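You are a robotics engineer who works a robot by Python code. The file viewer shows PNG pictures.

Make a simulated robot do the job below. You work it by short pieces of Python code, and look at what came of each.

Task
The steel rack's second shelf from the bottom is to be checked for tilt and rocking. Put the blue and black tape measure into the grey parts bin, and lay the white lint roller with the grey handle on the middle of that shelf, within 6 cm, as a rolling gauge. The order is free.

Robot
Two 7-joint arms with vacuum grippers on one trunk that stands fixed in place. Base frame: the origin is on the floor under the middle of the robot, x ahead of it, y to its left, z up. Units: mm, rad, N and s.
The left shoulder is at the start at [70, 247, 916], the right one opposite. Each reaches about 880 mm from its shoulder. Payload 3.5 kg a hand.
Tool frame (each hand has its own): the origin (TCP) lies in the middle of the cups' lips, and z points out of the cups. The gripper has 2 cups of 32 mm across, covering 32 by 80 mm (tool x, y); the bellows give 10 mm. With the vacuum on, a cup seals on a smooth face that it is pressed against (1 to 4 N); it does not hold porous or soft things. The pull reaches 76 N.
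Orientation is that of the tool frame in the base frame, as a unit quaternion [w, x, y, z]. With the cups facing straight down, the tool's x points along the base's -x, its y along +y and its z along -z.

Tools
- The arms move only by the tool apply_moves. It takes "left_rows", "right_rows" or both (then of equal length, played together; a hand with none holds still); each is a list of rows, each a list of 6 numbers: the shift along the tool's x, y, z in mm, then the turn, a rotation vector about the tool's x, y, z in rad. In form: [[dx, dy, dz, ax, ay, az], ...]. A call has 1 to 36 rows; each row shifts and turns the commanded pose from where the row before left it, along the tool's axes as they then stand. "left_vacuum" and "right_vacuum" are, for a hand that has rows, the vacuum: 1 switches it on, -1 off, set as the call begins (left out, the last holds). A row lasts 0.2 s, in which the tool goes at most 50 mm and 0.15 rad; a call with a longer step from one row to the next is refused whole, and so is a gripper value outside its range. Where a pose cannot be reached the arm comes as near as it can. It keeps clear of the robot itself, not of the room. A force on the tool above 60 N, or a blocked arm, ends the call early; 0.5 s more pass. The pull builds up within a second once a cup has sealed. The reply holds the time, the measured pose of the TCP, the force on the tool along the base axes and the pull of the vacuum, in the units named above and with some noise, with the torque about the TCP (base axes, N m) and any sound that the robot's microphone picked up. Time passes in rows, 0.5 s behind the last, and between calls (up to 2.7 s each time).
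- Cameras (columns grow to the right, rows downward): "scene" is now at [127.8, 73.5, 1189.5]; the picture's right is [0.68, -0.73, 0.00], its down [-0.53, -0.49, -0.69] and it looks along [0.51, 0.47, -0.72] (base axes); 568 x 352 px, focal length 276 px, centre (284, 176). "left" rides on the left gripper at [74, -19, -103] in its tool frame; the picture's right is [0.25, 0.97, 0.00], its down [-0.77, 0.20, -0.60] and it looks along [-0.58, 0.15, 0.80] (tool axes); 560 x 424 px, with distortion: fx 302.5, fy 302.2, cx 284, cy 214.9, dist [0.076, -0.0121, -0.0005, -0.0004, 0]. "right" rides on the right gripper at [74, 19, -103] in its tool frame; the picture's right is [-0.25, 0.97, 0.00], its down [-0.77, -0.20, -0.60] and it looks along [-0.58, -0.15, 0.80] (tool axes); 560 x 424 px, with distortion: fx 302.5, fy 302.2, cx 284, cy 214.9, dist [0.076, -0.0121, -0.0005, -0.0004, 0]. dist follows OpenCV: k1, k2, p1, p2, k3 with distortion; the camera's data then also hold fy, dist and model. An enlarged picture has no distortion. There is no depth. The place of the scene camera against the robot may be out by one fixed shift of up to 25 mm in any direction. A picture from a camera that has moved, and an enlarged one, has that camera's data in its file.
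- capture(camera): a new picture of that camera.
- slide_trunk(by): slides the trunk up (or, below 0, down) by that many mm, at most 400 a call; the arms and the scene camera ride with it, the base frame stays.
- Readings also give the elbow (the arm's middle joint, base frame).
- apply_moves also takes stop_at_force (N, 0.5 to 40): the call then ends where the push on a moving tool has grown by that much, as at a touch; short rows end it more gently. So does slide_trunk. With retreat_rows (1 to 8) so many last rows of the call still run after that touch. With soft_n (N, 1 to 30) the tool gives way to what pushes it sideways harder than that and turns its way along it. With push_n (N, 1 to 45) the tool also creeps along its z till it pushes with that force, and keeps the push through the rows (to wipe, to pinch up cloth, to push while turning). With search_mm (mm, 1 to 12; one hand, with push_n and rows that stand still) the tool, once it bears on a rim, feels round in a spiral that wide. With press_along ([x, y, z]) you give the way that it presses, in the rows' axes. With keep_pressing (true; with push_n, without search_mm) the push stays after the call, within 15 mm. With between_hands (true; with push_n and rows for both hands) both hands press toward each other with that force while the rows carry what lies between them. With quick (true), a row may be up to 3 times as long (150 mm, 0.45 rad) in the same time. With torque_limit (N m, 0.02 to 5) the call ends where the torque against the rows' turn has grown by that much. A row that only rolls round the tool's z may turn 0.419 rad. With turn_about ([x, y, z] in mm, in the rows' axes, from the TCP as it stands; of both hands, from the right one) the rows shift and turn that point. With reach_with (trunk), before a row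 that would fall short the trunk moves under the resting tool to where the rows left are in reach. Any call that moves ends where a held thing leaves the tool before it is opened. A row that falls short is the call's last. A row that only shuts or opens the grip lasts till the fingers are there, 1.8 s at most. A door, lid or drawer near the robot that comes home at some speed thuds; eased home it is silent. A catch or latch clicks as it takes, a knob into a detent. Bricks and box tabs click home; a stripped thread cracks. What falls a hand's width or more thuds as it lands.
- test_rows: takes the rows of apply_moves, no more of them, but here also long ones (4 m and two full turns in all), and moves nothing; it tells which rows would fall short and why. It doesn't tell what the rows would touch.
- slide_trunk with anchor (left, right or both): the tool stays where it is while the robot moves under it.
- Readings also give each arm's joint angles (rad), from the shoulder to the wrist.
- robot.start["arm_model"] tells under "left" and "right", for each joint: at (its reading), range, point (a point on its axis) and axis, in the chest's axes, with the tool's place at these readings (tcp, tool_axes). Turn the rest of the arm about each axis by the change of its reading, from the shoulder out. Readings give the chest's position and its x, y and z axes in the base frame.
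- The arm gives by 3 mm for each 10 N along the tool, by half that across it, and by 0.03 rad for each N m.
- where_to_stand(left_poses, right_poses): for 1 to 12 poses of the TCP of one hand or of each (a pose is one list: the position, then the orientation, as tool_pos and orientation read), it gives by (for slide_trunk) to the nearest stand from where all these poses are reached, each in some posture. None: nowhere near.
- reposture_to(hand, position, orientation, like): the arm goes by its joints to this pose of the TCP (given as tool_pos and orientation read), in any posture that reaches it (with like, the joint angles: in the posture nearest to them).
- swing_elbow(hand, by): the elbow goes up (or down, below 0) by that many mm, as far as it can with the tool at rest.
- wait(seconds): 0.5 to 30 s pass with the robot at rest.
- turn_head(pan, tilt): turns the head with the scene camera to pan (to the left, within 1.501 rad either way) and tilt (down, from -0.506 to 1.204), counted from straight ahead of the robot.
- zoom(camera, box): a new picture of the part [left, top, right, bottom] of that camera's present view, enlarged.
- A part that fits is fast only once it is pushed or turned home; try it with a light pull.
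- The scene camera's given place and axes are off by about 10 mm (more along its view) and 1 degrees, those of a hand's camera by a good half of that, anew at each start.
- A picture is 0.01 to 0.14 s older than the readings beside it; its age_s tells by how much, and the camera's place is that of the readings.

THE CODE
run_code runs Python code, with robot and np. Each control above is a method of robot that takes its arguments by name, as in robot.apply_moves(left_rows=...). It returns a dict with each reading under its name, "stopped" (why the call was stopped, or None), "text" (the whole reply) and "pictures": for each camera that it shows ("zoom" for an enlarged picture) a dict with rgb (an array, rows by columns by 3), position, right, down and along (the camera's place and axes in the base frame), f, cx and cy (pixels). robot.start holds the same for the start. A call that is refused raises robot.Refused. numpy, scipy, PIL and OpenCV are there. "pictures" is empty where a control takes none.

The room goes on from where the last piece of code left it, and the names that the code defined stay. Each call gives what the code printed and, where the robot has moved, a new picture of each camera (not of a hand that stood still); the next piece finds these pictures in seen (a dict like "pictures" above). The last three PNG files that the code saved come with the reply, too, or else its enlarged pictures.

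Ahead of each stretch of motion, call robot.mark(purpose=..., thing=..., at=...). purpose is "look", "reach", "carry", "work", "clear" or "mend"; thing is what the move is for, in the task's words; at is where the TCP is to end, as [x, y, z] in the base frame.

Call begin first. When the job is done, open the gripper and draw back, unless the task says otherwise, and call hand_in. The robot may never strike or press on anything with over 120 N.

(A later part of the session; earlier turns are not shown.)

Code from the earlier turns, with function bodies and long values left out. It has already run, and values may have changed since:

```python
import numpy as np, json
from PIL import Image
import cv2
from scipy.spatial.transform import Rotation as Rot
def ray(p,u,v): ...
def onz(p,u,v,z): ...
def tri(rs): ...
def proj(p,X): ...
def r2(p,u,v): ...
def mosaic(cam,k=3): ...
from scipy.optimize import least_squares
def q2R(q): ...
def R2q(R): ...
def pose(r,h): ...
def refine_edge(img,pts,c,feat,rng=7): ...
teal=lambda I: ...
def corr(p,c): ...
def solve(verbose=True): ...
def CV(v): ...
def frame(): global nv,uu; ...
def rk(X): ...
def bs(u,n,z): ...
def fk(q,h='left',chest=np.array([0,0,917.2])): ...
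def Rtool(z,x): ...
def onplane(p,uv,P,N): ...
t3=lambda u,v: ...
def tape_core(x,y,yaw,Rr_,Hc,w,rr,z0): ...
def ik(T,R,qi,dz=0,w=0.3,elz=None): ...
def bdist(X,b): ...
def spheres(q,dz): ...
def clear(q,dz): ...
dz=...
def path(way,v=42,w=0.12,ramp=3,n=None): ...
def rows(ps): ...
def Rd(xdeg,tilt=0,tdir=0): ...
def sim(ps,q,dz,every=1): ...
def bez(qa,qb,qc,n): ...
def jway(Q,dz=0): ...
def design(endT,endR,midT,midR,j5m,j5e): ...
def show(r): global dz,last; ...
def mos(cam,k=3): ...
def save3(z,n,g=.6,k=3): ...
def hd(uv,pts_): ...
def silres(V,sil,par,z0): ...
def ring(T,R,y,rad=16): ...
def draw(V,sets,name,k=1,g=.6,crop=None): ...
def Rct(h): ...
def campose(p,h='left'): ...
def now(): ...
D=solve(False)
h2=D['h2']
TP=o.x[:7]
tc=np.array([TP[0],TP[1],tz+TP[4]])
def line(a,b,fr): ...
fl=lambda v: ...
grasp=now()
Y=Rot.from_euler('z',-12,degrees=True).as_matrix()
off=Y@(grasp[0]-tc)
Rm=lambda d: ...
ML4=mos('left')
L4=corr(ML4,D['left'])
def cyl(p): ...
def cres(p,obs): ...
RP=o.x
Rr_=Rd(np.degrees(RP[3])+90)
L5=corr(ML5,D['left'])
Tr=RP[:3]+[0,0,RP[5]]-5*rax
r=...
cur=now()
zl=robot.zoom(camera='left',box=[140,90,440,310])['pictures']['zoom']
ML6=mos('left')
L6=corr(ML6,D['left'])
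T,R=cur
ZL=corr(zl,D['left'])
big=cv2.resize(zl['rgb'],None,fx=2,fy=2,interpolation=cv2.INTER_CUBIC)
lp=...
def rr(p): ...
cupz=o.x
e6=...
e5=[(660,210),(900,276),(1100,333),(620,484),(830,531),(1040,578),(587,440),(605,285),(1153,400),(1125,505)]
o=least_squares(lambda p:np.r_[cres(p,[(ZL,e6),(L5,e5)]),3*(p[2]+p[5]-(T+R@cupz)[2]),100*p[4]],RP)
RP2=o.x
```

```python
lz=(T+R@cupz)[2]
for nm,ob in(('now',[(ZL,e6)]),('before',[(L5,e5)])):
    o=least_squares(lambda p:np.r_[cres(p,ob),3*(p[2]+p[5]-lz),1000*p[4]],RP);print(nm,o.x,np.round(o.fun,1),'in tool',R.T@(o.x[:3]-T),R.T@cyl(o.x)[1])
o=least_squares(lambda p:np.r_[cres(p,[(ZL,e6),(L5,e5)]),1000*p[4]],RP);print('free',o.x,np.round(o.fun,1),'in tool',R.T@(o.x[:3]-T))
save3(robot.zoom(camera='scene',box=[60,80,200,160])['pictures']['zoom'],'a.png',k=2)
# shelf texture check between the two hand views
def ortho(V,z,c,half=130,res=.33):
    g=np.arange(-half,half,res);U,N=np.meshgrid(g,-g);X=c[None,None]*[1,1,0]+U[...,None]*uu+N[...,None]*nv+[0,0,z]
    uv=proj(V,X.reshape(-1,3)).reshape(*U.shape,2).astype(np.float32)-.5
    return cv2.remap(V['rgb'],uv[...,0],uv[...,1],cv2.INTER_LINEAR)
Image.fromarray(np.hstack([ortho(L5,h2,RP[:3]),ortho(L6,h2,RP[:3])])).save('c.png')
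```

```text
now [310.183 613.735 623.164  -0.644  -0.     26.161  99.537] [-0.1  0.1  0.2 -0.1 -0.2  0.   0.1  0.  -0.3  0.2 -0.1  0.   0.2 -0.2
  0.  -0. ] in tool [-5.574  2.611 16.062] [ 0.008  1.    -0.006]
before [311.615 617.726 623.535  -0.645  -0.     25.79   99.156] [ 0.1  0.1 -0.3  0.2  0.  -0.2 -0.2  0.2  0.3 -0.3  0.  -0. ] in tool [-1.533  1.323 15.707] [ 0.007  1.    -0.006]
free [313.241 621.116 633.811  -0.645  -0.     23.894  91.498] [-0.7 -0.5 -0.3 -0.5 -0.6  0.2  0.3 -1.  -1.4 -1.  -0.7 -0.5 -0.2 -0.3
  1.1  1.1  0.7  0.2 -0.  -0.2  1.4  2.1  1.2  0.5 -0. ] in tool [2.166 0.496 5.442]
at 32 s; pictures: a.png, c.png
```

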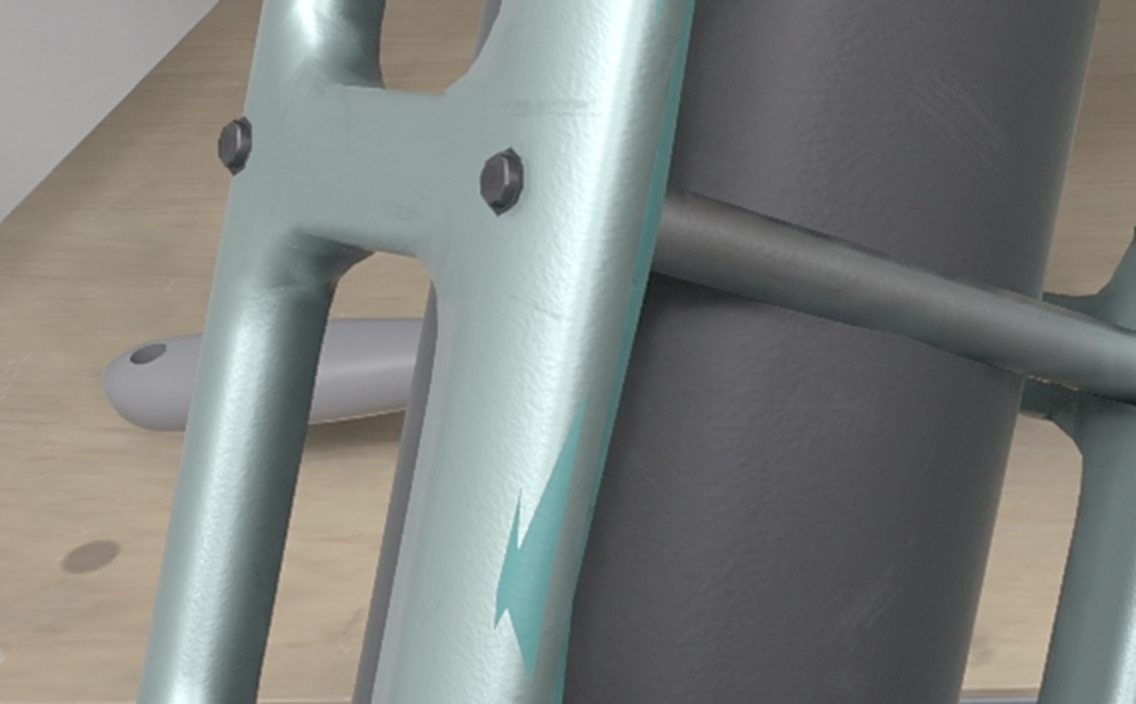

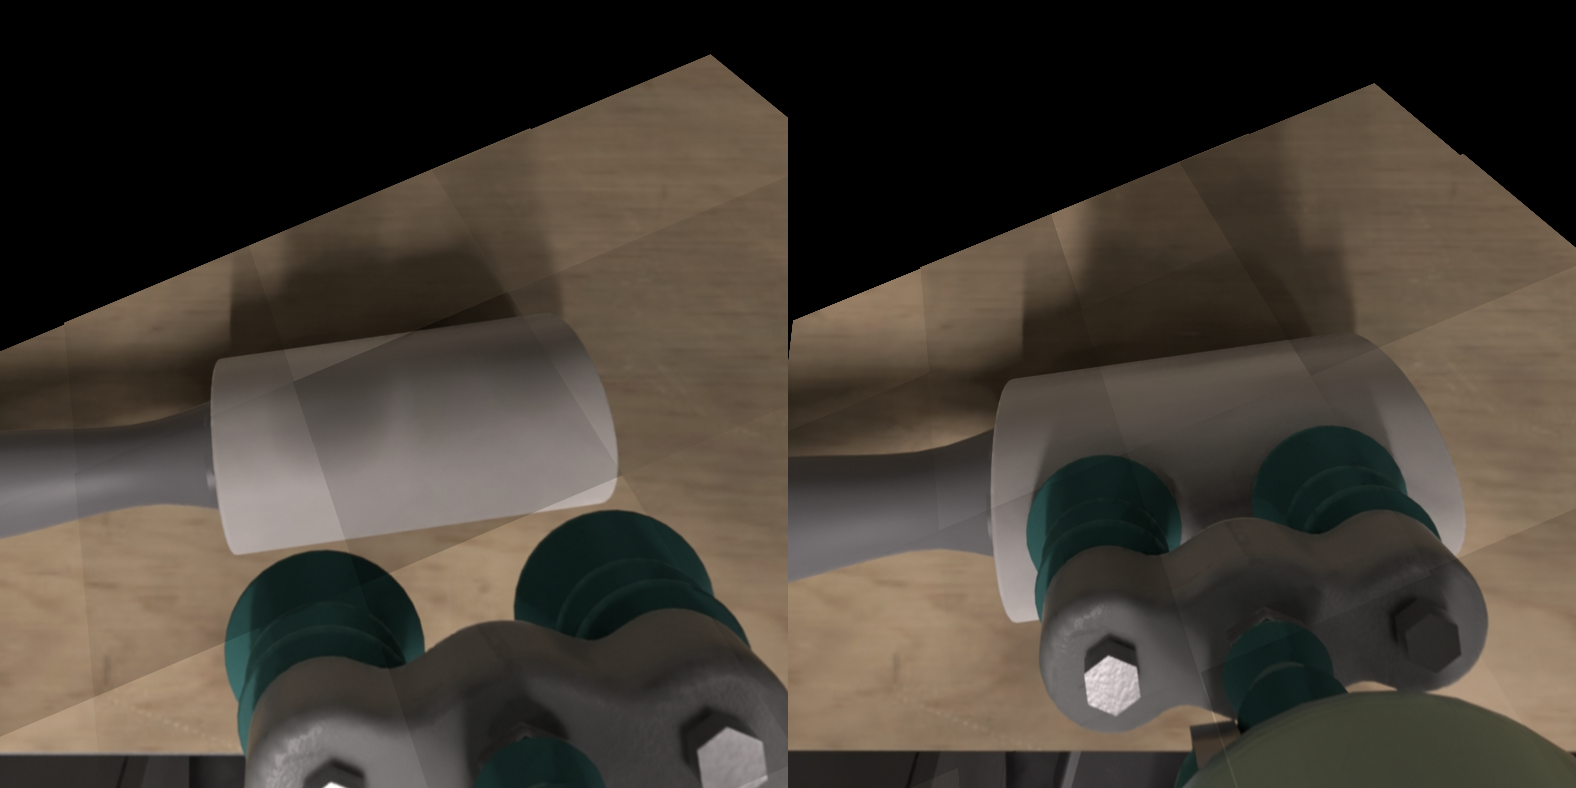

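```python
cp=robot.capture(camera='left')['pictures']['left']
V1=corr(dict(cp,position=cp['position']+np.array([311.258,619.59,647.712])-T),D['left'])
e1=np.array([(390,228),(600,277),(780,321),(342,451),(362,455),(757,524),(329,400),(340,310),(817,390),(800,470)])/2
V2=corr(dict(zl,position=zl['position']+np.array([311.077,618.705,643.552])-T),D['left'])
e2=np.array([(200,110),(600,207),(950,293),(105,541),(140,548),(900,681),(72,470),(100,250),(1023,420),(990,595)])/2
for ob in((V1,e1),(V2,e2)):
    o=least_squares(lambda p:np.r_[cres(p,[ob]),3*(p[2]+p[5]-lz),1000*p[4]],RP);print(o.x,np.round(o.fun,1),'in tool',R.T@(o.x[:3]-T))
```

```text
[310.464 615.07  623.386  -0.638   0.     25.938  98.114] [-0.1  0.2 -0.1 -0.1  0.   0.1 -0.1  0.1 -0.1  0.1  0.   0. ] in tool [-4.343  2.022 15.846]
[310.318 613.494 623.344  -0.642  -0.     25.981  99.738] [ 0.2  0.1 -0.2  0.1  0.2 -0.4 -0.1  0.1 -0.4  0.5  0.  -0. ] in tool [-5.683  2.862 15.88 ]
at 32 s; pictures: none, as the robot has not moved
```

```python
T4,R4=campose(ML4)
sil4=np.array([(441,335),(440,400),(441,470),(465,530),(505,592),(545,632),(460,306),(520,308),(780,326),(815,331),(860,366),(900,402),(935,445),(944,485)],float)
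disc=np.array([(547,368),(575,328),(640,315),(760,335),(860,385),(900,435),(880,472),(800,489),(700,477),(600,437)],float)
th_=np.linspace(0,2*np.pi,90,endpoint=False)
def tr(p):
    Rt=Rot.from_rotvec(p[3:6]).as_matrix()@Y
    P=(tape_core(0,0,0,*TP[3:],0)-[0,0,TP[4]])@Rt.T+p[:3]
    dep=(p[:3]-L4['position'])@L4['along']
    Dd=np.r_[np.c_[p[6]*np.cos(th_),17+0*th_,p[6]*np.sin(th_)+1.5],np.c_[(p[6]-1)*np.cos(th_),19+0*th_,(p[6]-1)*np.sin(th_)+1.5]]@Rt.T+p[:3]
    return np.r_[hd(proj(L4,P),sil4)*dep/L4['f']-TP[6],hd(proj(L4,Dd),disc)*dep/L4['f']]
o=least_squares(tr,np.r_[T4-off,0,0,0,26]);print(o.x,np.round(o.fun,1),'centre in tool',R4.T@(o.x[:3]-T4),'at grasp',grasp[1].T@(tc-grasp[0]))
```

```text
[803.983 346.128 724.921  -0.002  -0.059  -0.016  26.874] [ 0.6  0.2 -0.4 -0.1 -1.  -0.7  1.   0.2 -0.3 -0.5 -0.1  0.1  0.6  0.9
  0.2 -0.1 -0.2 -0.4 -0.8  0.  -0.6 -0.1  0.5  0.9] centre in tool [  0.462 -23.951  33.934] at grasp [  1.944 -21.535  35.338]
at 32 s; pictures: none, as the robot has not moved
```

```python
RP=np.array([310.183,613.735,623.3,-0.644,0,26.0,99.5]);rax=cyl(RP)[1]
a0=np.degrees(RP[3])+90
cupT=RP[:3]+[0,0,RP[5]]-22*rax
def cupose(c,deg):
    R_=Rd(deg);return (c+24*R_[:,1],R_)
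c0=(cur[0]-[0,0,4],cur[1])
way=[c0,(c0[0]+[0,0,22],cur[1]),cupose(cupT+[0,0,20],a0+20),cupose(cupT+[0,0,24],a0+55),cupose(cupT+[0,0,18],a0+90)]
ps=line(c0,way[1],[.4,1])+[cupose(cupT+(1-f)*(c0[0]-24*cur[1][:,1]-cupT)*[1,1,0]+[0,0,z],a0+90*f) for f,z in zip(np.cumsum([.5,.9,1,1,1,1,1,1,1,1,.9,.5])/10.8,[16,21,23,24,24,24,24,23,22,21,19,18])]
t=robot.test_rows(left_rows=rows(ps))['text'];print(t);assert 'every row' in t
robot.mark(purpose='mend',thing='white lint roller with the grey handle',at=fl(cupose(cupT,a0+90)[0]))
r=robot.apply_moves(left_rows=rows(ps),left_vacuum=-1);show(r);cmd=ps[-1];cur=now();print(rk(cur[0]),rk(cmd[0]),Rot.from_matrix(cur[1]@cmd[1].T).as_rotvec())
ML7=mos('left');L7=corr(ML7,D['left'])
draw(L7,[(cyl(RP)[0][::3],(0,255,0)),(ring(*cupose(cupT,a0+90),-24),(255,0,0))],'b.png',1,g=.8)
```

```text
every row is in reach
stopped None | t 35.0 | tcp [305.9 648.2 666.6] rack [-241.5  674.8  666.6] z [-0.001 -0.004 -1.   ] x [-0.802  0.598 -0.001]
F [0.8, 0.7, -0.2] M [0.0, -0.01, -0.01] pull 0.0 q [ 2.674  0.246 -1.349  1.669 -0.787 -0.981 -1.283] elbow [-95. 420. 977.] dz -242.0 {'sh3': 54, 'sh2': 64, 'postL': 124, 'postR': 498, 'wall': 260}
left joints allow a turn about the tool's z of [1.92, -4.712]
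[-238.881  674.228  666.37 ] [-239.296  674.15   667.3  ] [-0.005 -0.003  0.004]
at 35 s; pictures: scene, left, b.png
```

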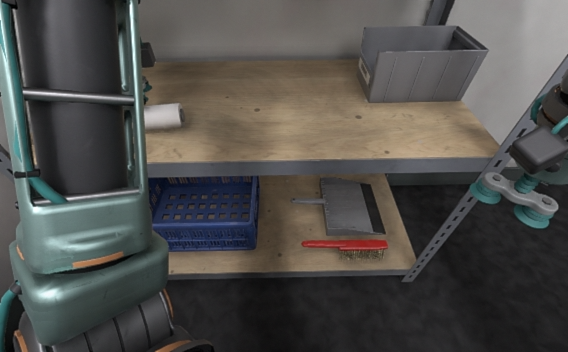

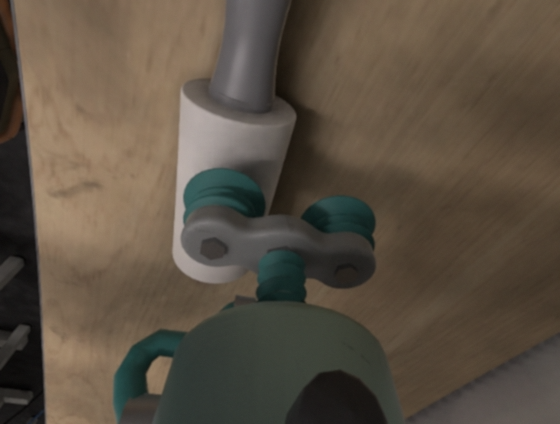

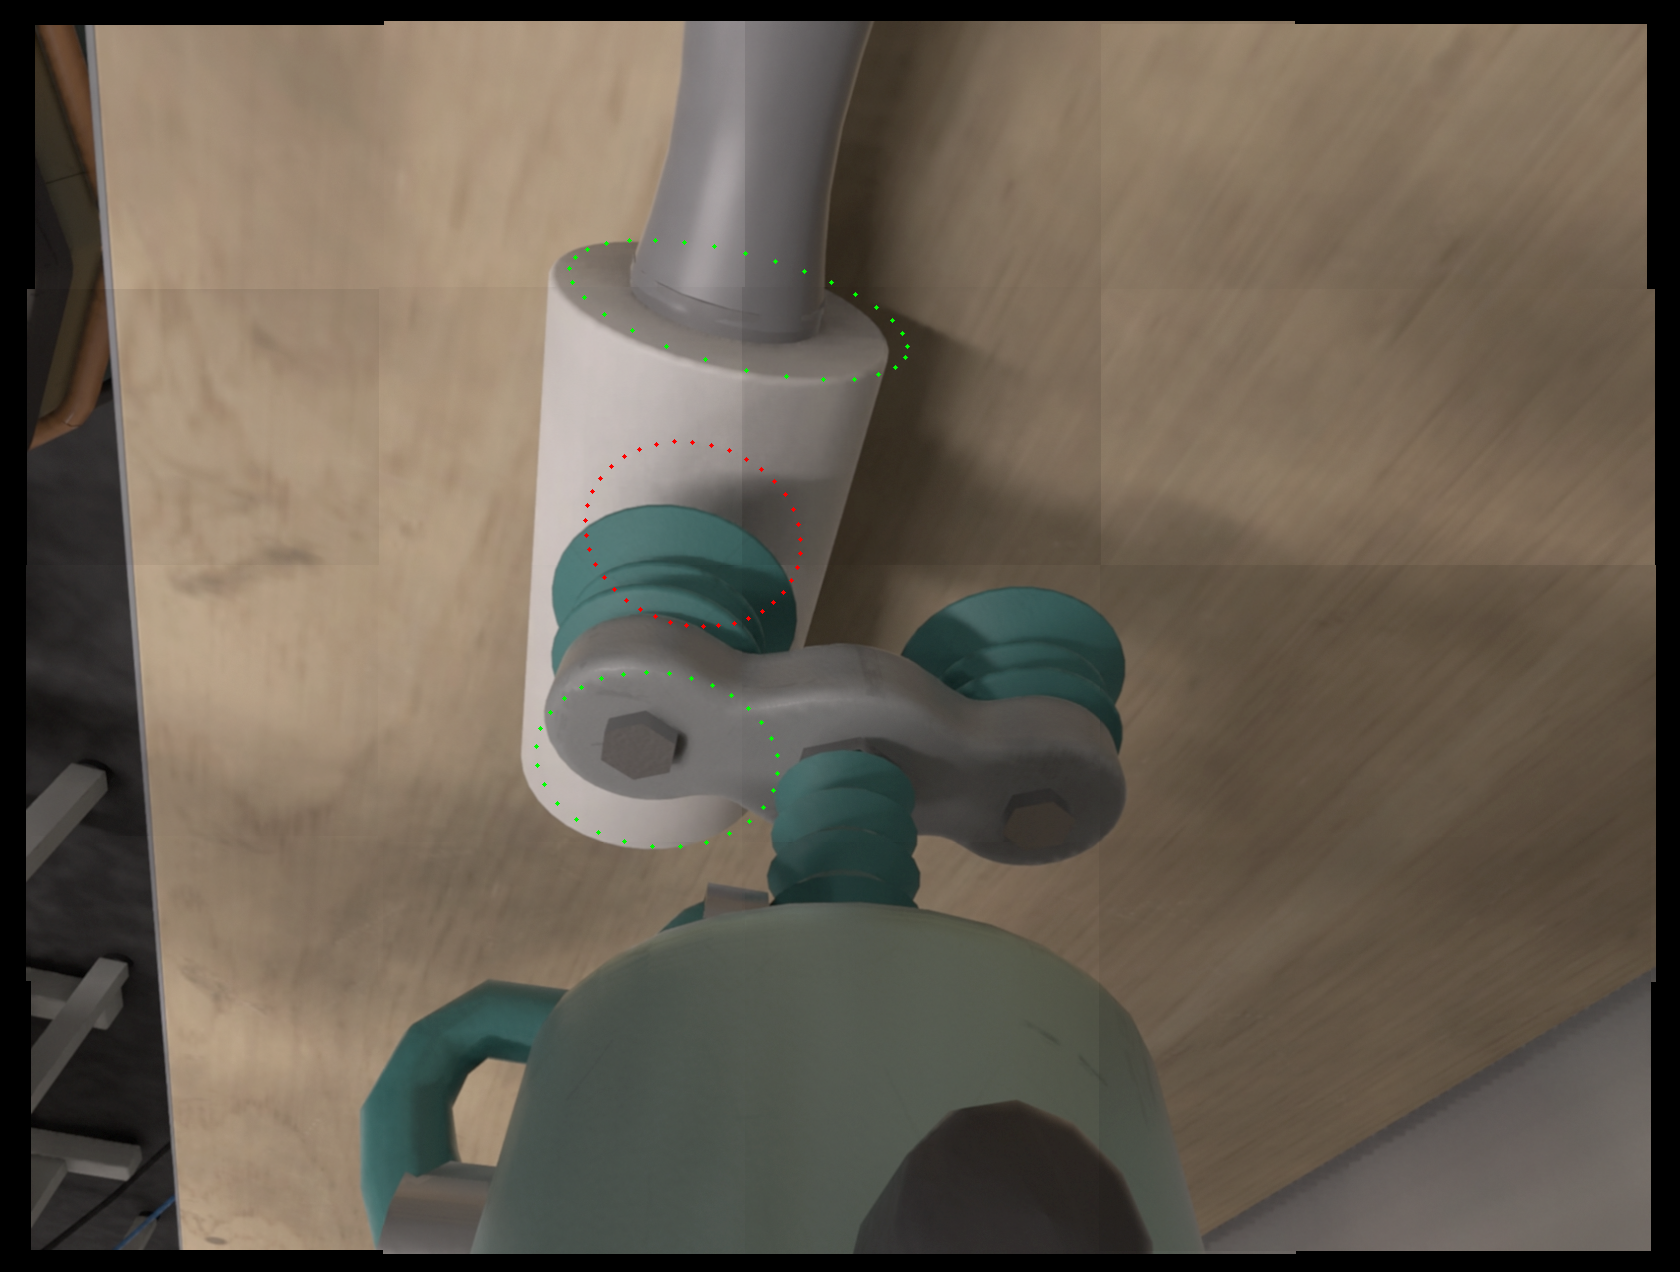

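```python
e7=[(549,280),(541,400),(533,550),(522,750),(888,355),(850,490),(808,635),(560,817),(650,849),(710,835),(590,245),(860,308)]
o=least_squares(lambda p:np.r_[cres(p,[(L7,e7)]),3*(p[2]+p[5]-lz),1000*p[4]],RP);print(o.x,np.round(o.fun,1));RP=o.x;rax=cyl(RP)[1]
cupT=RP[:3]+[0,0,RP[5]]-22*rax;G=cupose(cupT,a0+90);cur=now();print(G[1].T@(G[0]-cur[0]))
e=(G[0]-cur[0])*[1,1,0];h=cur[0][2]-G[0][2]
ps=[cur]+[(cur[0]+e*min(1,(i+1)/2)-[0,0,d],cur[1]) for i,d in enumerate([h*.25,h*.5,h*.75,h-1,h+1,h+3,h+5,h+6.5,h+7.5])]
robot.mark(purpose='reach',thing='white lint roller with the grey handle',at=fl(G[0]))
r=robot.apply_moves(left_rows=rows(ps),left_vacuum=1,stop_at_force=8);show(r)
cur=now();print(cur[0],G[1].T@(cur[0]-G[0]))
save3(robot.capture(camera='left')['pictures']['left'],'b.png',g=.8,k=2)
```

```text
[309.229 611.017 623.147  -0.643   0.     26.178  99.175] [-0.1  0.1  0.1  0.1 -0.2  0.1  0.1 -0.1  0.4 -0.3 -0.2  0.2  0.   0. ]
[-0.447 -2.797 17.045]
stopped stopped in row 8 (left hand): the force on the tool changed by as much as was asked; the commanded pose now lies on the row's line, as far along as the tool got | t 37.1 | tcp [305.1 643.4 649.2] rack [-238.7  670.9  649.2] z [-0.026 -0.033 -0.999] x [-0.799  0.602  0.001]
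F [0.2, 0.4, 0.2] M [-0.67, 0.56, -0.02] pull 37.6 q [ 2.644  0.264 -1.337  1.682 -0.787 -0.976 -1.293] elbow [-92. 432. 967.] dz -242.0 {'sh3': 59, 'sh2': 45, 'postL': 126, 'postR': 495, 'wall': 256}
left joints allow a turn about the tool's z of [1.92, -4.712]
stopped in row 8 (left hand) the force on the tool changed by as much as was asked; the commanded pose now lies on the row's line, as far along as the tool got
[304.609 643.167 647.119] [ 0.997 -1.032  2.206]
at 37 s; pictures: scene, left, b.png
```

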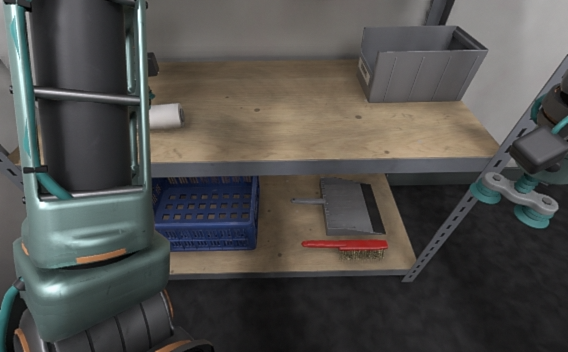

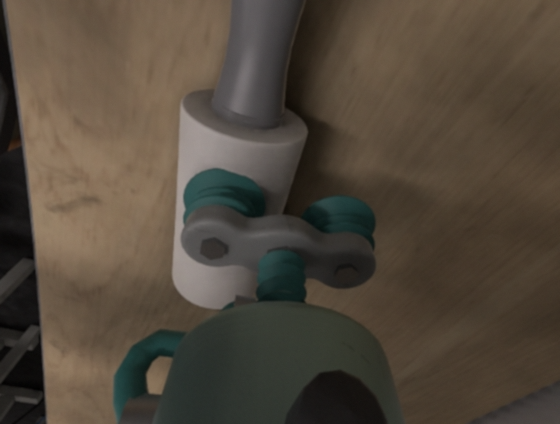

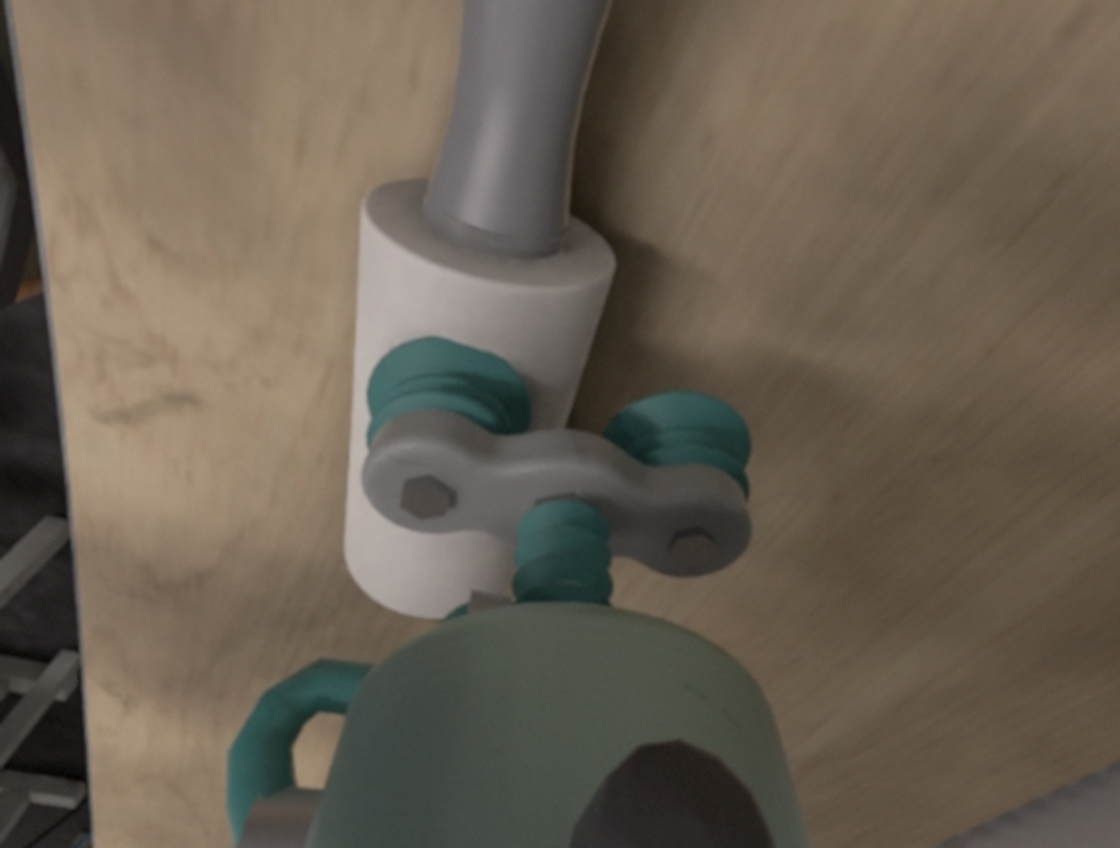

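```python
gr=cur;c0=(cur[0],Rd(a0+90))
ar=np.degrees(D['yaw'])+90
Pl=cupose(bs(13,759,gr[0][2]),ar)
way=[c0,(c0[0]+bs(8,3,22),c0[1]),((c0[0]+Pl[0])/2+[0,0,48],Rd(ar+4)),(Pl[0]+bs(-18,-8,30),Pl[1]),(Pl[0]+[0,0,14],Pl[1])]
ps=path(way,v=28);t=robot.test_rows(left_rows=rows(ps+[Pl]))['text'];print(t);assert 'every row' in t
sim(ps,np.array(last['left_joint angles']),dz,2)
robot.mark(purpose='carry',thing='white lint roller with the grey handle',at=fl(Pl[0]))
r=robot.apply_moves(left_rows=rows(ps));show(r);cmd=ps[-1];cur=now();print(rk(cur[0]),rk(cmd[0]))
save3(robot.capture(camera='left')['pictures']['left'],'b.png',g=.8,k=2)
save3(robot.zoom(camera='scene',box=[180,40,340,140])['pictures']['zoom'],'a.png',g=.8,k=2)
```

```text
every row is in reach
0 [-239.  670.  647.] [ 2.64  0.24 -1.35  1.72 -0.78 -0.92 -1.31] 0.0 el [-86. 425. 970.] j5 [-246.  609.  884.] [60, 45, 124, 489, 264]
2 [-232.  673.  666.] [ 2.67  0.23 -1.34  1.68 -0.79 -0.97 -1.28] 0.0 el [-88. 416. 976.] j5 [-242.  609.  900.] [54, 64, 131, 493, 262]
4 [-195.  689.  694.] [ 2.7   0.21 -1.24  1.6  -0.79 -1.07 -1.16] 0.0 el [-88. 407. 981.] j5 [-214.  624.  922.] [42, 92, 172, 494, 245]
6 [-145.  712.  697.] [ 2.68  0.21 -1.11  1.52 -0.78 -1.1  -1.06] 0.0 el [-80. 414. 976.] j5 [-173.  649.  921.] [41, 94, 227, 485, 222]
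8 [-95. 735. 695.] [ 2.64  0.23 -0.97  1.41 -0.76 -1.14 -0.98] 0.0 el [-73. 428. 966.] j5 [-131.  674.  917.] [46, 92, 282, 476, 200]
10 [-45. 757. 693.] [ 2.58  0.27 -0.83  1.28 -0.73 -1.2  -0.9 ] 0.0 el [-66. 446. 951.] j5 [-88. 700. 911.] [53, 90, 322, 466, 177]
12 [ -1. 777. 674.] [ 2.49  0.29 -0.71  1.17 -0.69 -1.22 -0.85] 0.0 el [-54. 467. 930.] j5 [-49. 722. 891.] [71, 72, 341, 451, 158]
14 [ 13. 783. 661.] [ 2.45  0.3  -0.68  1.15 -0.68 -1.21 -0.84] 0.0 el [-48. 475. 920.] j5 [-36. 729. 879.] [77, 59, 343, 441, 151]
stopped stopped in row 3 (left hand): the held thing left the tool; the commanded pose is now the measured one | t 37.9 | tcp [317.7 638.3 678.3] rack [-226.2  676.2  678.3] z [ 0.001 -0.003 -1.   ] x [-0.799  0.602 -0.003]
F [0.2, 0.1, -1.0] M [-0.01, -0.01, -0.02] pull 0.1 q [ 2.688  0.225 -1.323  1.655 -0.791 -1.012 -1.248] elbow [-89. 413. 976.] dz -242.0 {'sh3': 49, 'sh2': 76, 'postL': 137, 'postR': 497, 'wall': 259}
left joints allow a turn about the tool's z of [1.92, -4.712]
stopped in row 3 (left hand) the held thing left the tool; the commanded pose is now the measured one
[-226.523  677.292  677.89 ] [ 13.    783.    661.119]
at 39 s; pictures: scene, left, b.png, a.png
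```

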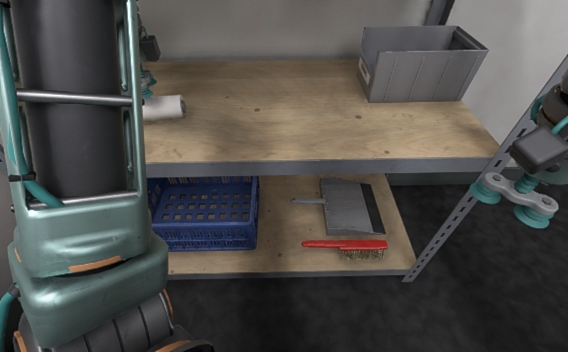

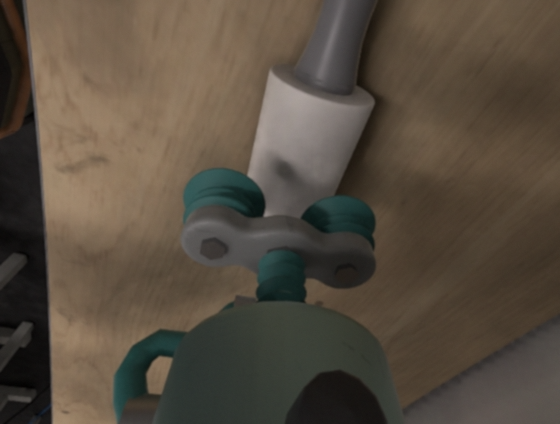

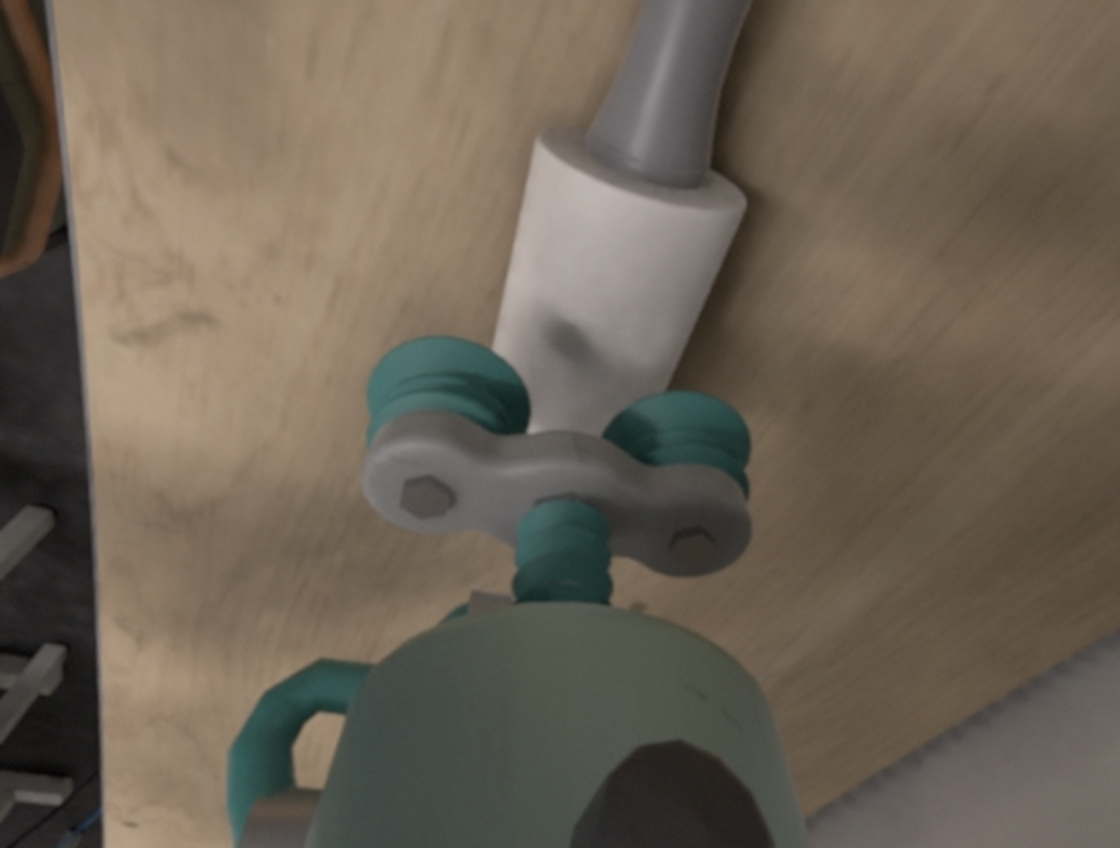

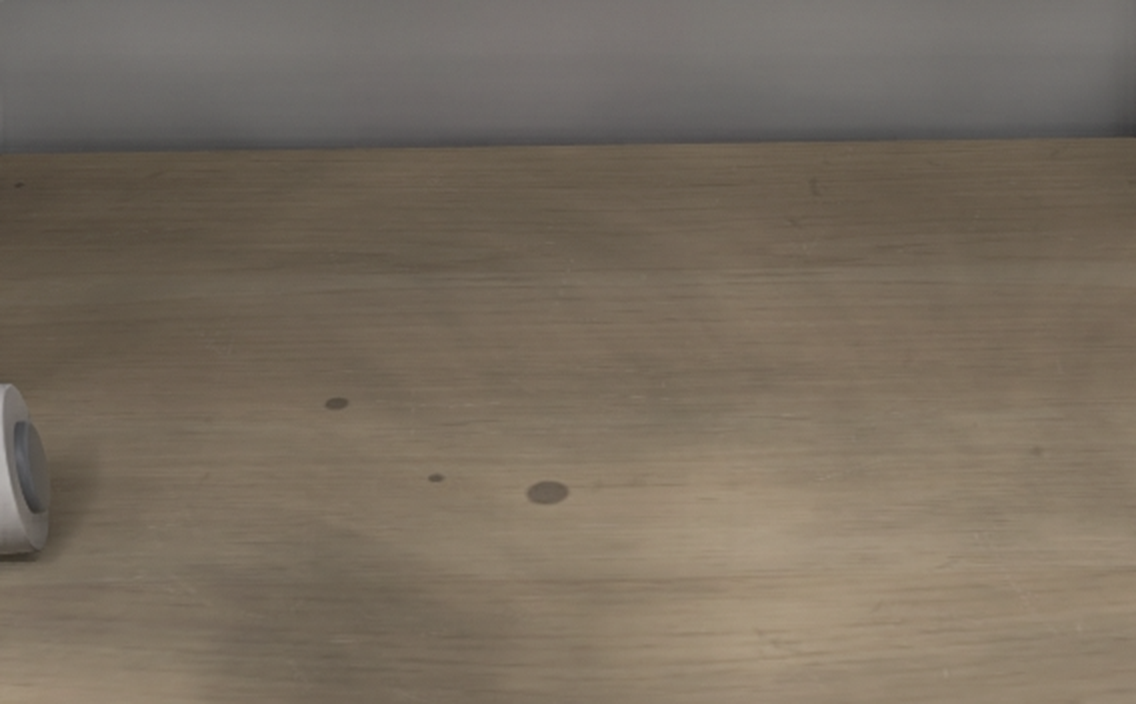

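```python
ML8=mos('left');L8=corr(ML8,D['left']);cur=now()
V8=corr(seen['left'],D['left'])
e8=np.array([(535,150),(516,245),(495,342),(746,206),(710,290),(670,383),(560,129),(730,180)])/2
o=least_squares(lambda p:np.r_[cres(p,[(V8,e8)]),3*(p[2]+p[5]-lz),1000*p[4],p[6]-99.3],RP+[15,20,0,0,0,0,0]);print(o.x,np.round(o.fun,1));print('moved',rk(o.x[:3]-RP[:3]),(o.x[:3]-RP[:3])@rax)
RP8=o.x
draw(L8,[(cyl(RP8)[0][::3],(0,255,0))],'b.png',1,g=.8,crop=(400,0,1300,900))
# how it sat in the cup when sealed
A_,o_=Rct('left');Rc=gr[1]@A_
Vg=corr(dict(seen['left'],position=gr[0]+gr[1]@o_,right=Rc[:,0],down=Rc[:,1],along=Rc[:,2]),D['left'])
eg=np.array([(361,210),(354,350),(345,545),(615,265),(590,345),(568,420),(400,180),(590,226),(375,600),(430,616)])/2
o=least_squares(lambda p:np.r_[cres(p,[(Vg,eg)]),3*(p[5]-26.1),p[6]-99.3],RP);print(o.x,np.round(o.fun,1),'in tool',gr[1].T@(o.x[:3]-gr[0]))
```

```text
[330.129 641.057 623.448  -0.641   0.     25.877  99.3  ] [-0.  -0.1  0.3 -0.  -0.  -0.  -0.2  0.2  0.   0.   0. ]
moved [-6.436 36.025  0.3  ] -1.2704144197196776
[307.724 611.793 621.948  -0.64    0.002  26.122  99.245] [-0.   0.1  0.1 -0.1 -0.1  0.3 -0.2  0.1  0.2 -0.3  0.1 -0.1] in tool [-21.304 -22.174  26.116]
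at 39 s; pictures: b.png
```

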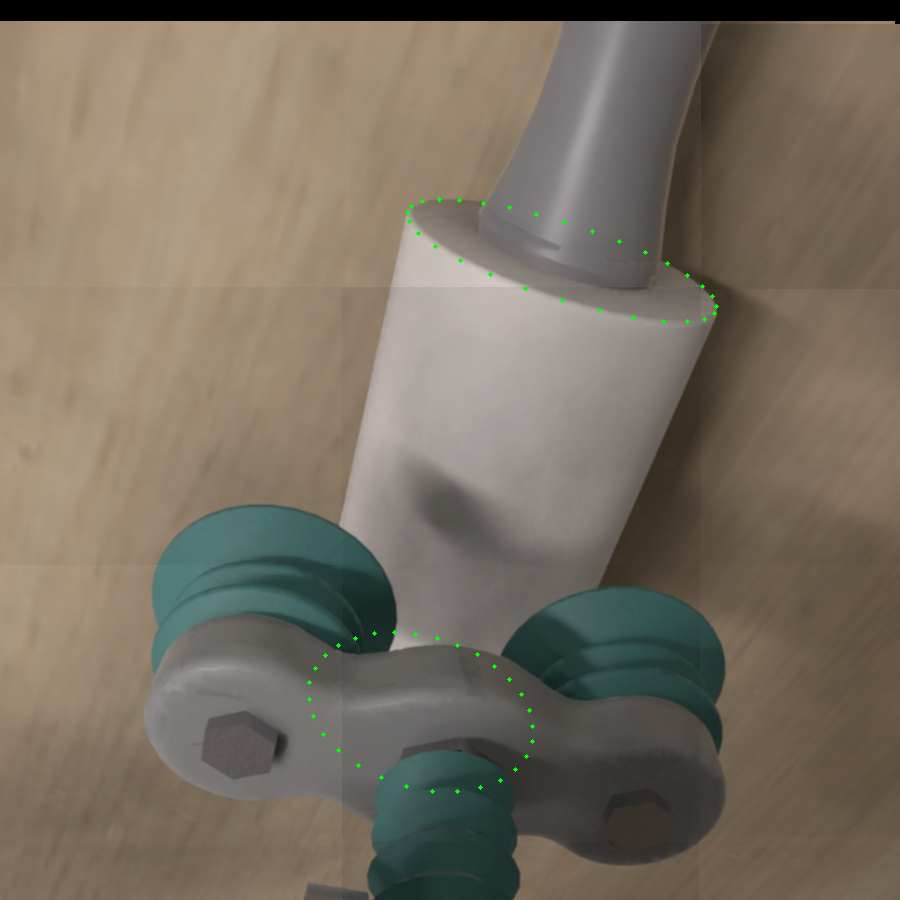

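```python
RP=RP8;rax=cyl(RP)[1];ax_deg=np.degrees(RP[3])+180
cupT=np.r_[RP[:2],lz]-20*rax;G=cupose(cupT,ax_deg);cur=now()
ps=path([cur,(cur[0]*[.35,.35,0]+G[0]*[.65,.65,0]+[0,0,lz+21],G[1]),(G[0]+[0,0,8],G[1])],v=15,ramp=2)
robot.mark(purpose='mend',thing='white lint roller with the grey handle',at=fl(G[0]-[0,0,4.5]))
r=robot.apply_moves(left_rows=rows(ps));show(r);cur=now();print(G[1].T@(G[0]-cur[0]))
e=(G[0]-cur[0])*[1,1,0]*.7;h=cur[0][2]-G[0][2]
ps=[cur]+[(cur[0]+e*min(1,(i+1)/1.5)-[0,0,d],cur[1]) for i,d in enumerate([h*.45,h*.85,h+1.5,h+3.5,h+5,h+5])]
r=robot.apply_moves(left_rows=rows(ps),left_vacuum=1);show(r);cur=now();print(G[1].T@(cur[0]-G[0]))
ML9=mos('left');L9=corr(ML9,D['left']);draw(L9,[(cyl(RP)[0][::3],(0,255,0))],'b.png',1,g=.8,crop=(400,100,1300,1000))
```

```text
stopped None | t 40.2 | tcp [327.7 671.2 659.1] rack [-242.4  706.5  659.1] z [ 0.001 -0.004 -1.   ] x [-0.802  0.598 -0.003]
F [0.6, -0.1, -0.3] M [-0.03, 0.0, 0.01] pull 0.1 q [ 2.656  0.33  -1.29   1.543 -0.771 -1.014 -1.234] elbow [-112.  440.  963.] dz -242.0 {'sh3': 56, 'sh2': 57, 'postL': 139, 'postR': 513, 'wall': 228}
left joints allow a turn about the tool's z of [2.094, -4.887]
[0.361 0.817 8.753]
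stopped None | t 41.5 | tcp [326.9 671.1 648.7] rack [-242.9  705.9  648.7] z [-0.018 -0.023 -1.   ] x [-0.804  0.595  0.001]
F [0.1, 0.5, 9.3] M [-0.85, 0.61, 0.03] pull 37.9 q [ 2.639  0.353 -1.278  1.536 -0.771 -1.021 -1.232] elbow [-114.  445.  954.] dz -241.2 {'sh3': 61, 'sh2': 44, 'postL': 139, 'postR': 514, 'wall': 222}
left joints allow a turn about the tool's z of [2.094, -4.887]
[ 0.029 -2.696  1.518]
at 42 s; pictures: scene, left, b.png
```

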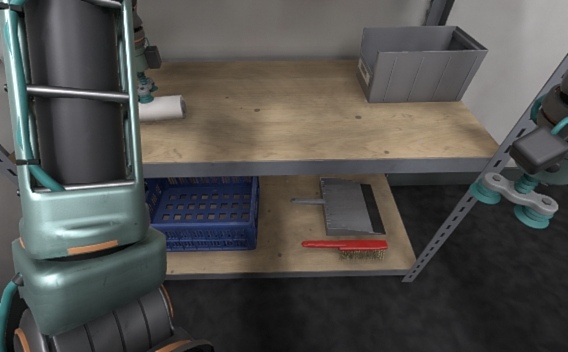

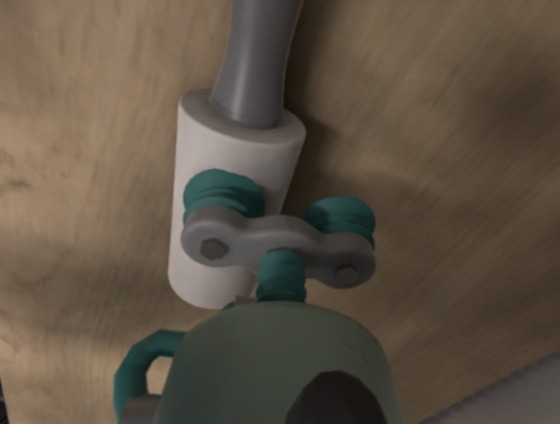

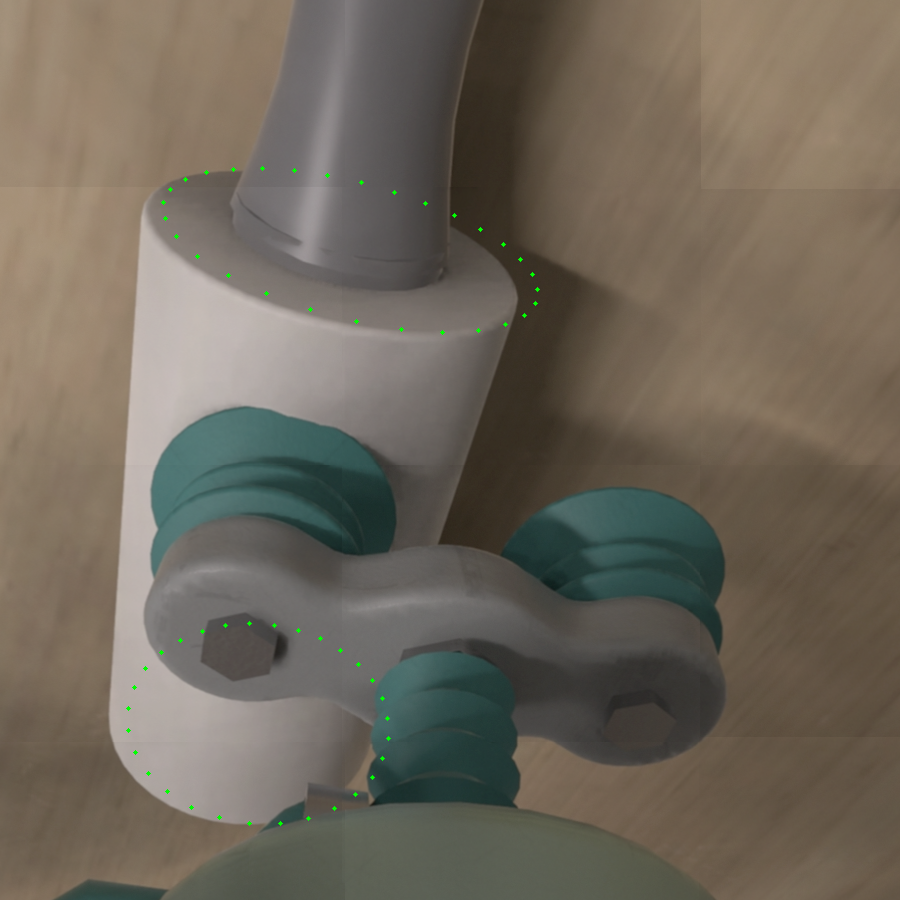

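```python
e9=np.array([(142,215),(130,400),(110,710),(517,300),(478,420),(440,535),(200,173),(480,245),(160,800),(240,824)])+[400,100]
def fitroll(V,e,x0):
    o=least_squares(lambda p:np.r_[cres(p,[(V,e)]),3*(p[5]-26.05),p[6]-99.3],x0);T,R=now()
    print(o.x,np.round(o.fun,1),'rack',rk(o.x[:3]),'in tool',R.T@(o.x[:3]-T),R.T@cyl(o.x)[1]);return o.x
RP=fitroll(L9,e9,RP)
def arc(c,hd_,goal,fr):
    d=(goal-c)[:2];ch=np.arctan2(d[1],d[0]);tot=2*(ch-hd_);Ln=np.linalg.norm(d)*(tot/2)/np.sin(tot/2);k=tot/Ln
    return [cupose(c+np.array([np.sin(hd_+tot*f)-np.sin(hd_),-np.cos(hd_+tot*f)+np.cos(hd_),0])/k,np.degrees(hd_+tot*f)+180) for f in fr],Ln,np.degrees(hd_+tot)
cur=now();cc=cur[0]-24*cur[1][:,1];goal=bs(14,760,cc[2])
sp=np.array([0,0,0,.3,.6,.9]+[1]*8+[.8,.4]);ps,Ln,eh=arc(cc,RP[3],goal,np.cumsum(sp)/sp.sum()*.42);print(Ln,eh)
full,_,_=arc(cc,RP[3],goal,np.linspace(0,1,8));t=robot.test_rows(left_rows=rows(full))['text'];print(t);assert 'every row' in t
# rows in the hand's own axes (it is turned a hair against the roll's axis)
dy=np.arctan2(-cur[1][1,0],-cur[1][0,0])-RP[3];Yd=Rot.from_euler('z',dy).as_matrix();print(dy)
ps=[(p,Yd@R_) for p,R_ in ps]
robot.mark(purpose='carry',thing='white lint roller with the grey handle',at=fl(full[-1][0]))
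r=robot.apply_moves(left_rows=rows(ps),push_n=3.5);show(r);cur=now();print(rk(cur[0]),rk(ps[-1][0]))
ML9=mos('left');L9=corr(ML9,D['left']);draw(L9,[],'b.png',1,g=.8,crop=(400,100,1300,1000))
```

```text
[329.483 637.771 622.844  -0.648   0.005  26.05   99.301] [-0. -0. -0. -0.  0.  0.  0. -0.  0. -0. -0.  0.] rack [-217.475  684.117  622.844] in tool [-21.369 -23.647  25.694] [-1.    -0.012 -0.004]
265.84350985017403 -18.19536469190091
every row is in reach
0.01155669186747832
stopped None | t 45.0 | tcp [416.1 611.8 648. ] rack [-137.8  726.9  648. ] z [-0.016 -0.021 -1.   ] x [-0.875  0.484  0.004]
F [-0.4, -0.2, 2.7] M [-0.82, 0.4, -0.06] pull 37.9 q [ 2.604  0.269 -1.037  1.518 -0.693 -1.04  -0.92 ] elbow [-79. 442. 957.] dz -241.4 {'sh3': 60, 'sh2': 44, 'postL': 241, 'postR': 478, 'wall': 202}
left joints allow a turn about the tool's z of [2.443, -5.061]
[-135.95   729.301  647.8  ] [-135.993  727.265  648.526]
at 45 s; pictures: scene, left, b.png
```

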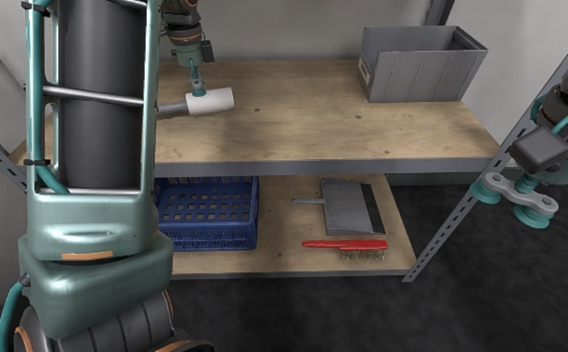

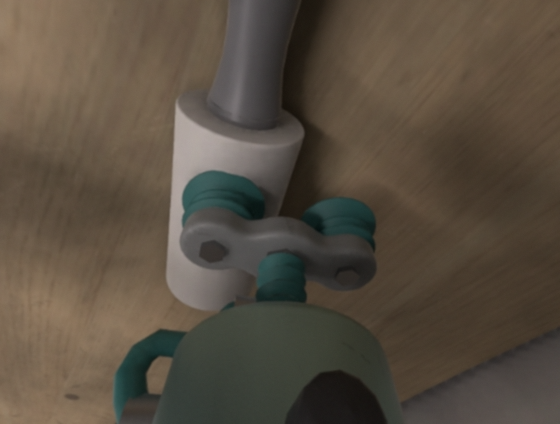

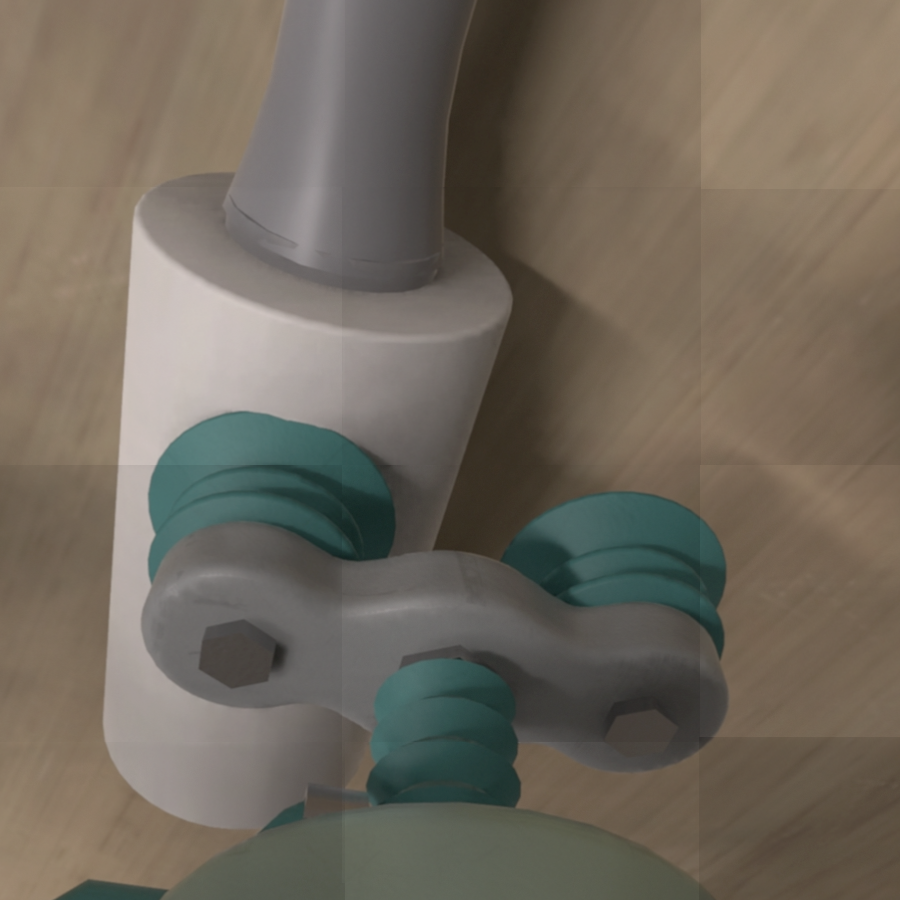

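```python
e9=np.array([(133,215),(122,400),(104,715),(512,303),(474,420),(434,545),(200,174),(478,248),(155,805),(235,829)])+[400,100]
RP=fitroll(L9,e9,np.r_[cur[0]+cur[1]@[-21,-24,26],-.51,0,26,99.3])
cc=cur[0]-24*cur[1][:,1];goal=bs(14,762,cc[2])
sp=np.array([0,.3,.6,.9]+[1]*10+[.8,.5,.2]);ps,Ln,eh=arc(cc,RP[3],goal,np.cumsum(sp)/sp.sum());print(Ln,eh)
dy=np.arctan2(-cur[1][1,0],-cur[1][0,0])-RP[3];Yd=Rot.from_euler('z',dy).as_matrix();print(dy)
ps=[(p,Yd@R_) for p,R_ in ps]
t=robot.test_rows(left_rows=rows(ps))['text'];assert 'every row' in t,t
robot.mark(purpose='carry',thing='white lint roller with the grey handle',at=fl(ps[-1][0]))
r=robot.apply_moves(left_rows=rows(ps),push_n=3.5);show(r);cur=now();print(rk(cur[0]),rk(ps[-1][0]))
ML9=mos('left');L9=corr(ML9,D['left']);draw(L9,[],'b.png',1,g=.8,crop=(400,100,1300,1000))
```

```text
[425.701 579.9   623.978  -0.516   0.002  26.058  99.281] [-0.   0.1  0.  -0.  -0.   0.1 -0.1  0.1 -0.  -0.   0.  -0. ] rack [-108.497  711.149  623.978] in tool [-21.4   -24.386  24.454] [-1.    -0.011 -0.002]
154.07342317812254 -17.823329802578705
0.010684083021841984
stopped None | t 48.7 | tcp [553.7 553.1 646.7] rack [  1.  782.6 646.7] z [-0.008 -0.029 -1.   ] x [-0.955  0.297 -0.001]
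F [0.3, 0.1, 2.1] M [-0.94, 0.24, 0.02] pull 38.0 q [ 2.471  0.328 -0.635  1.194 -0.534 -1.21  -0.487] elbow [-60. 478. 922.] dz -241.3 {'sh3': 75, 'sh2': 43, 'postL': 335, 'postR': 453, 'wall': 147}
left joints allow a turn about the tool's z of [3.142, -4.887]
[  1.289 782.005 645.768] [  3.054 783.359 648.424]
at 49 s; pictures: scene, left, b.png
```

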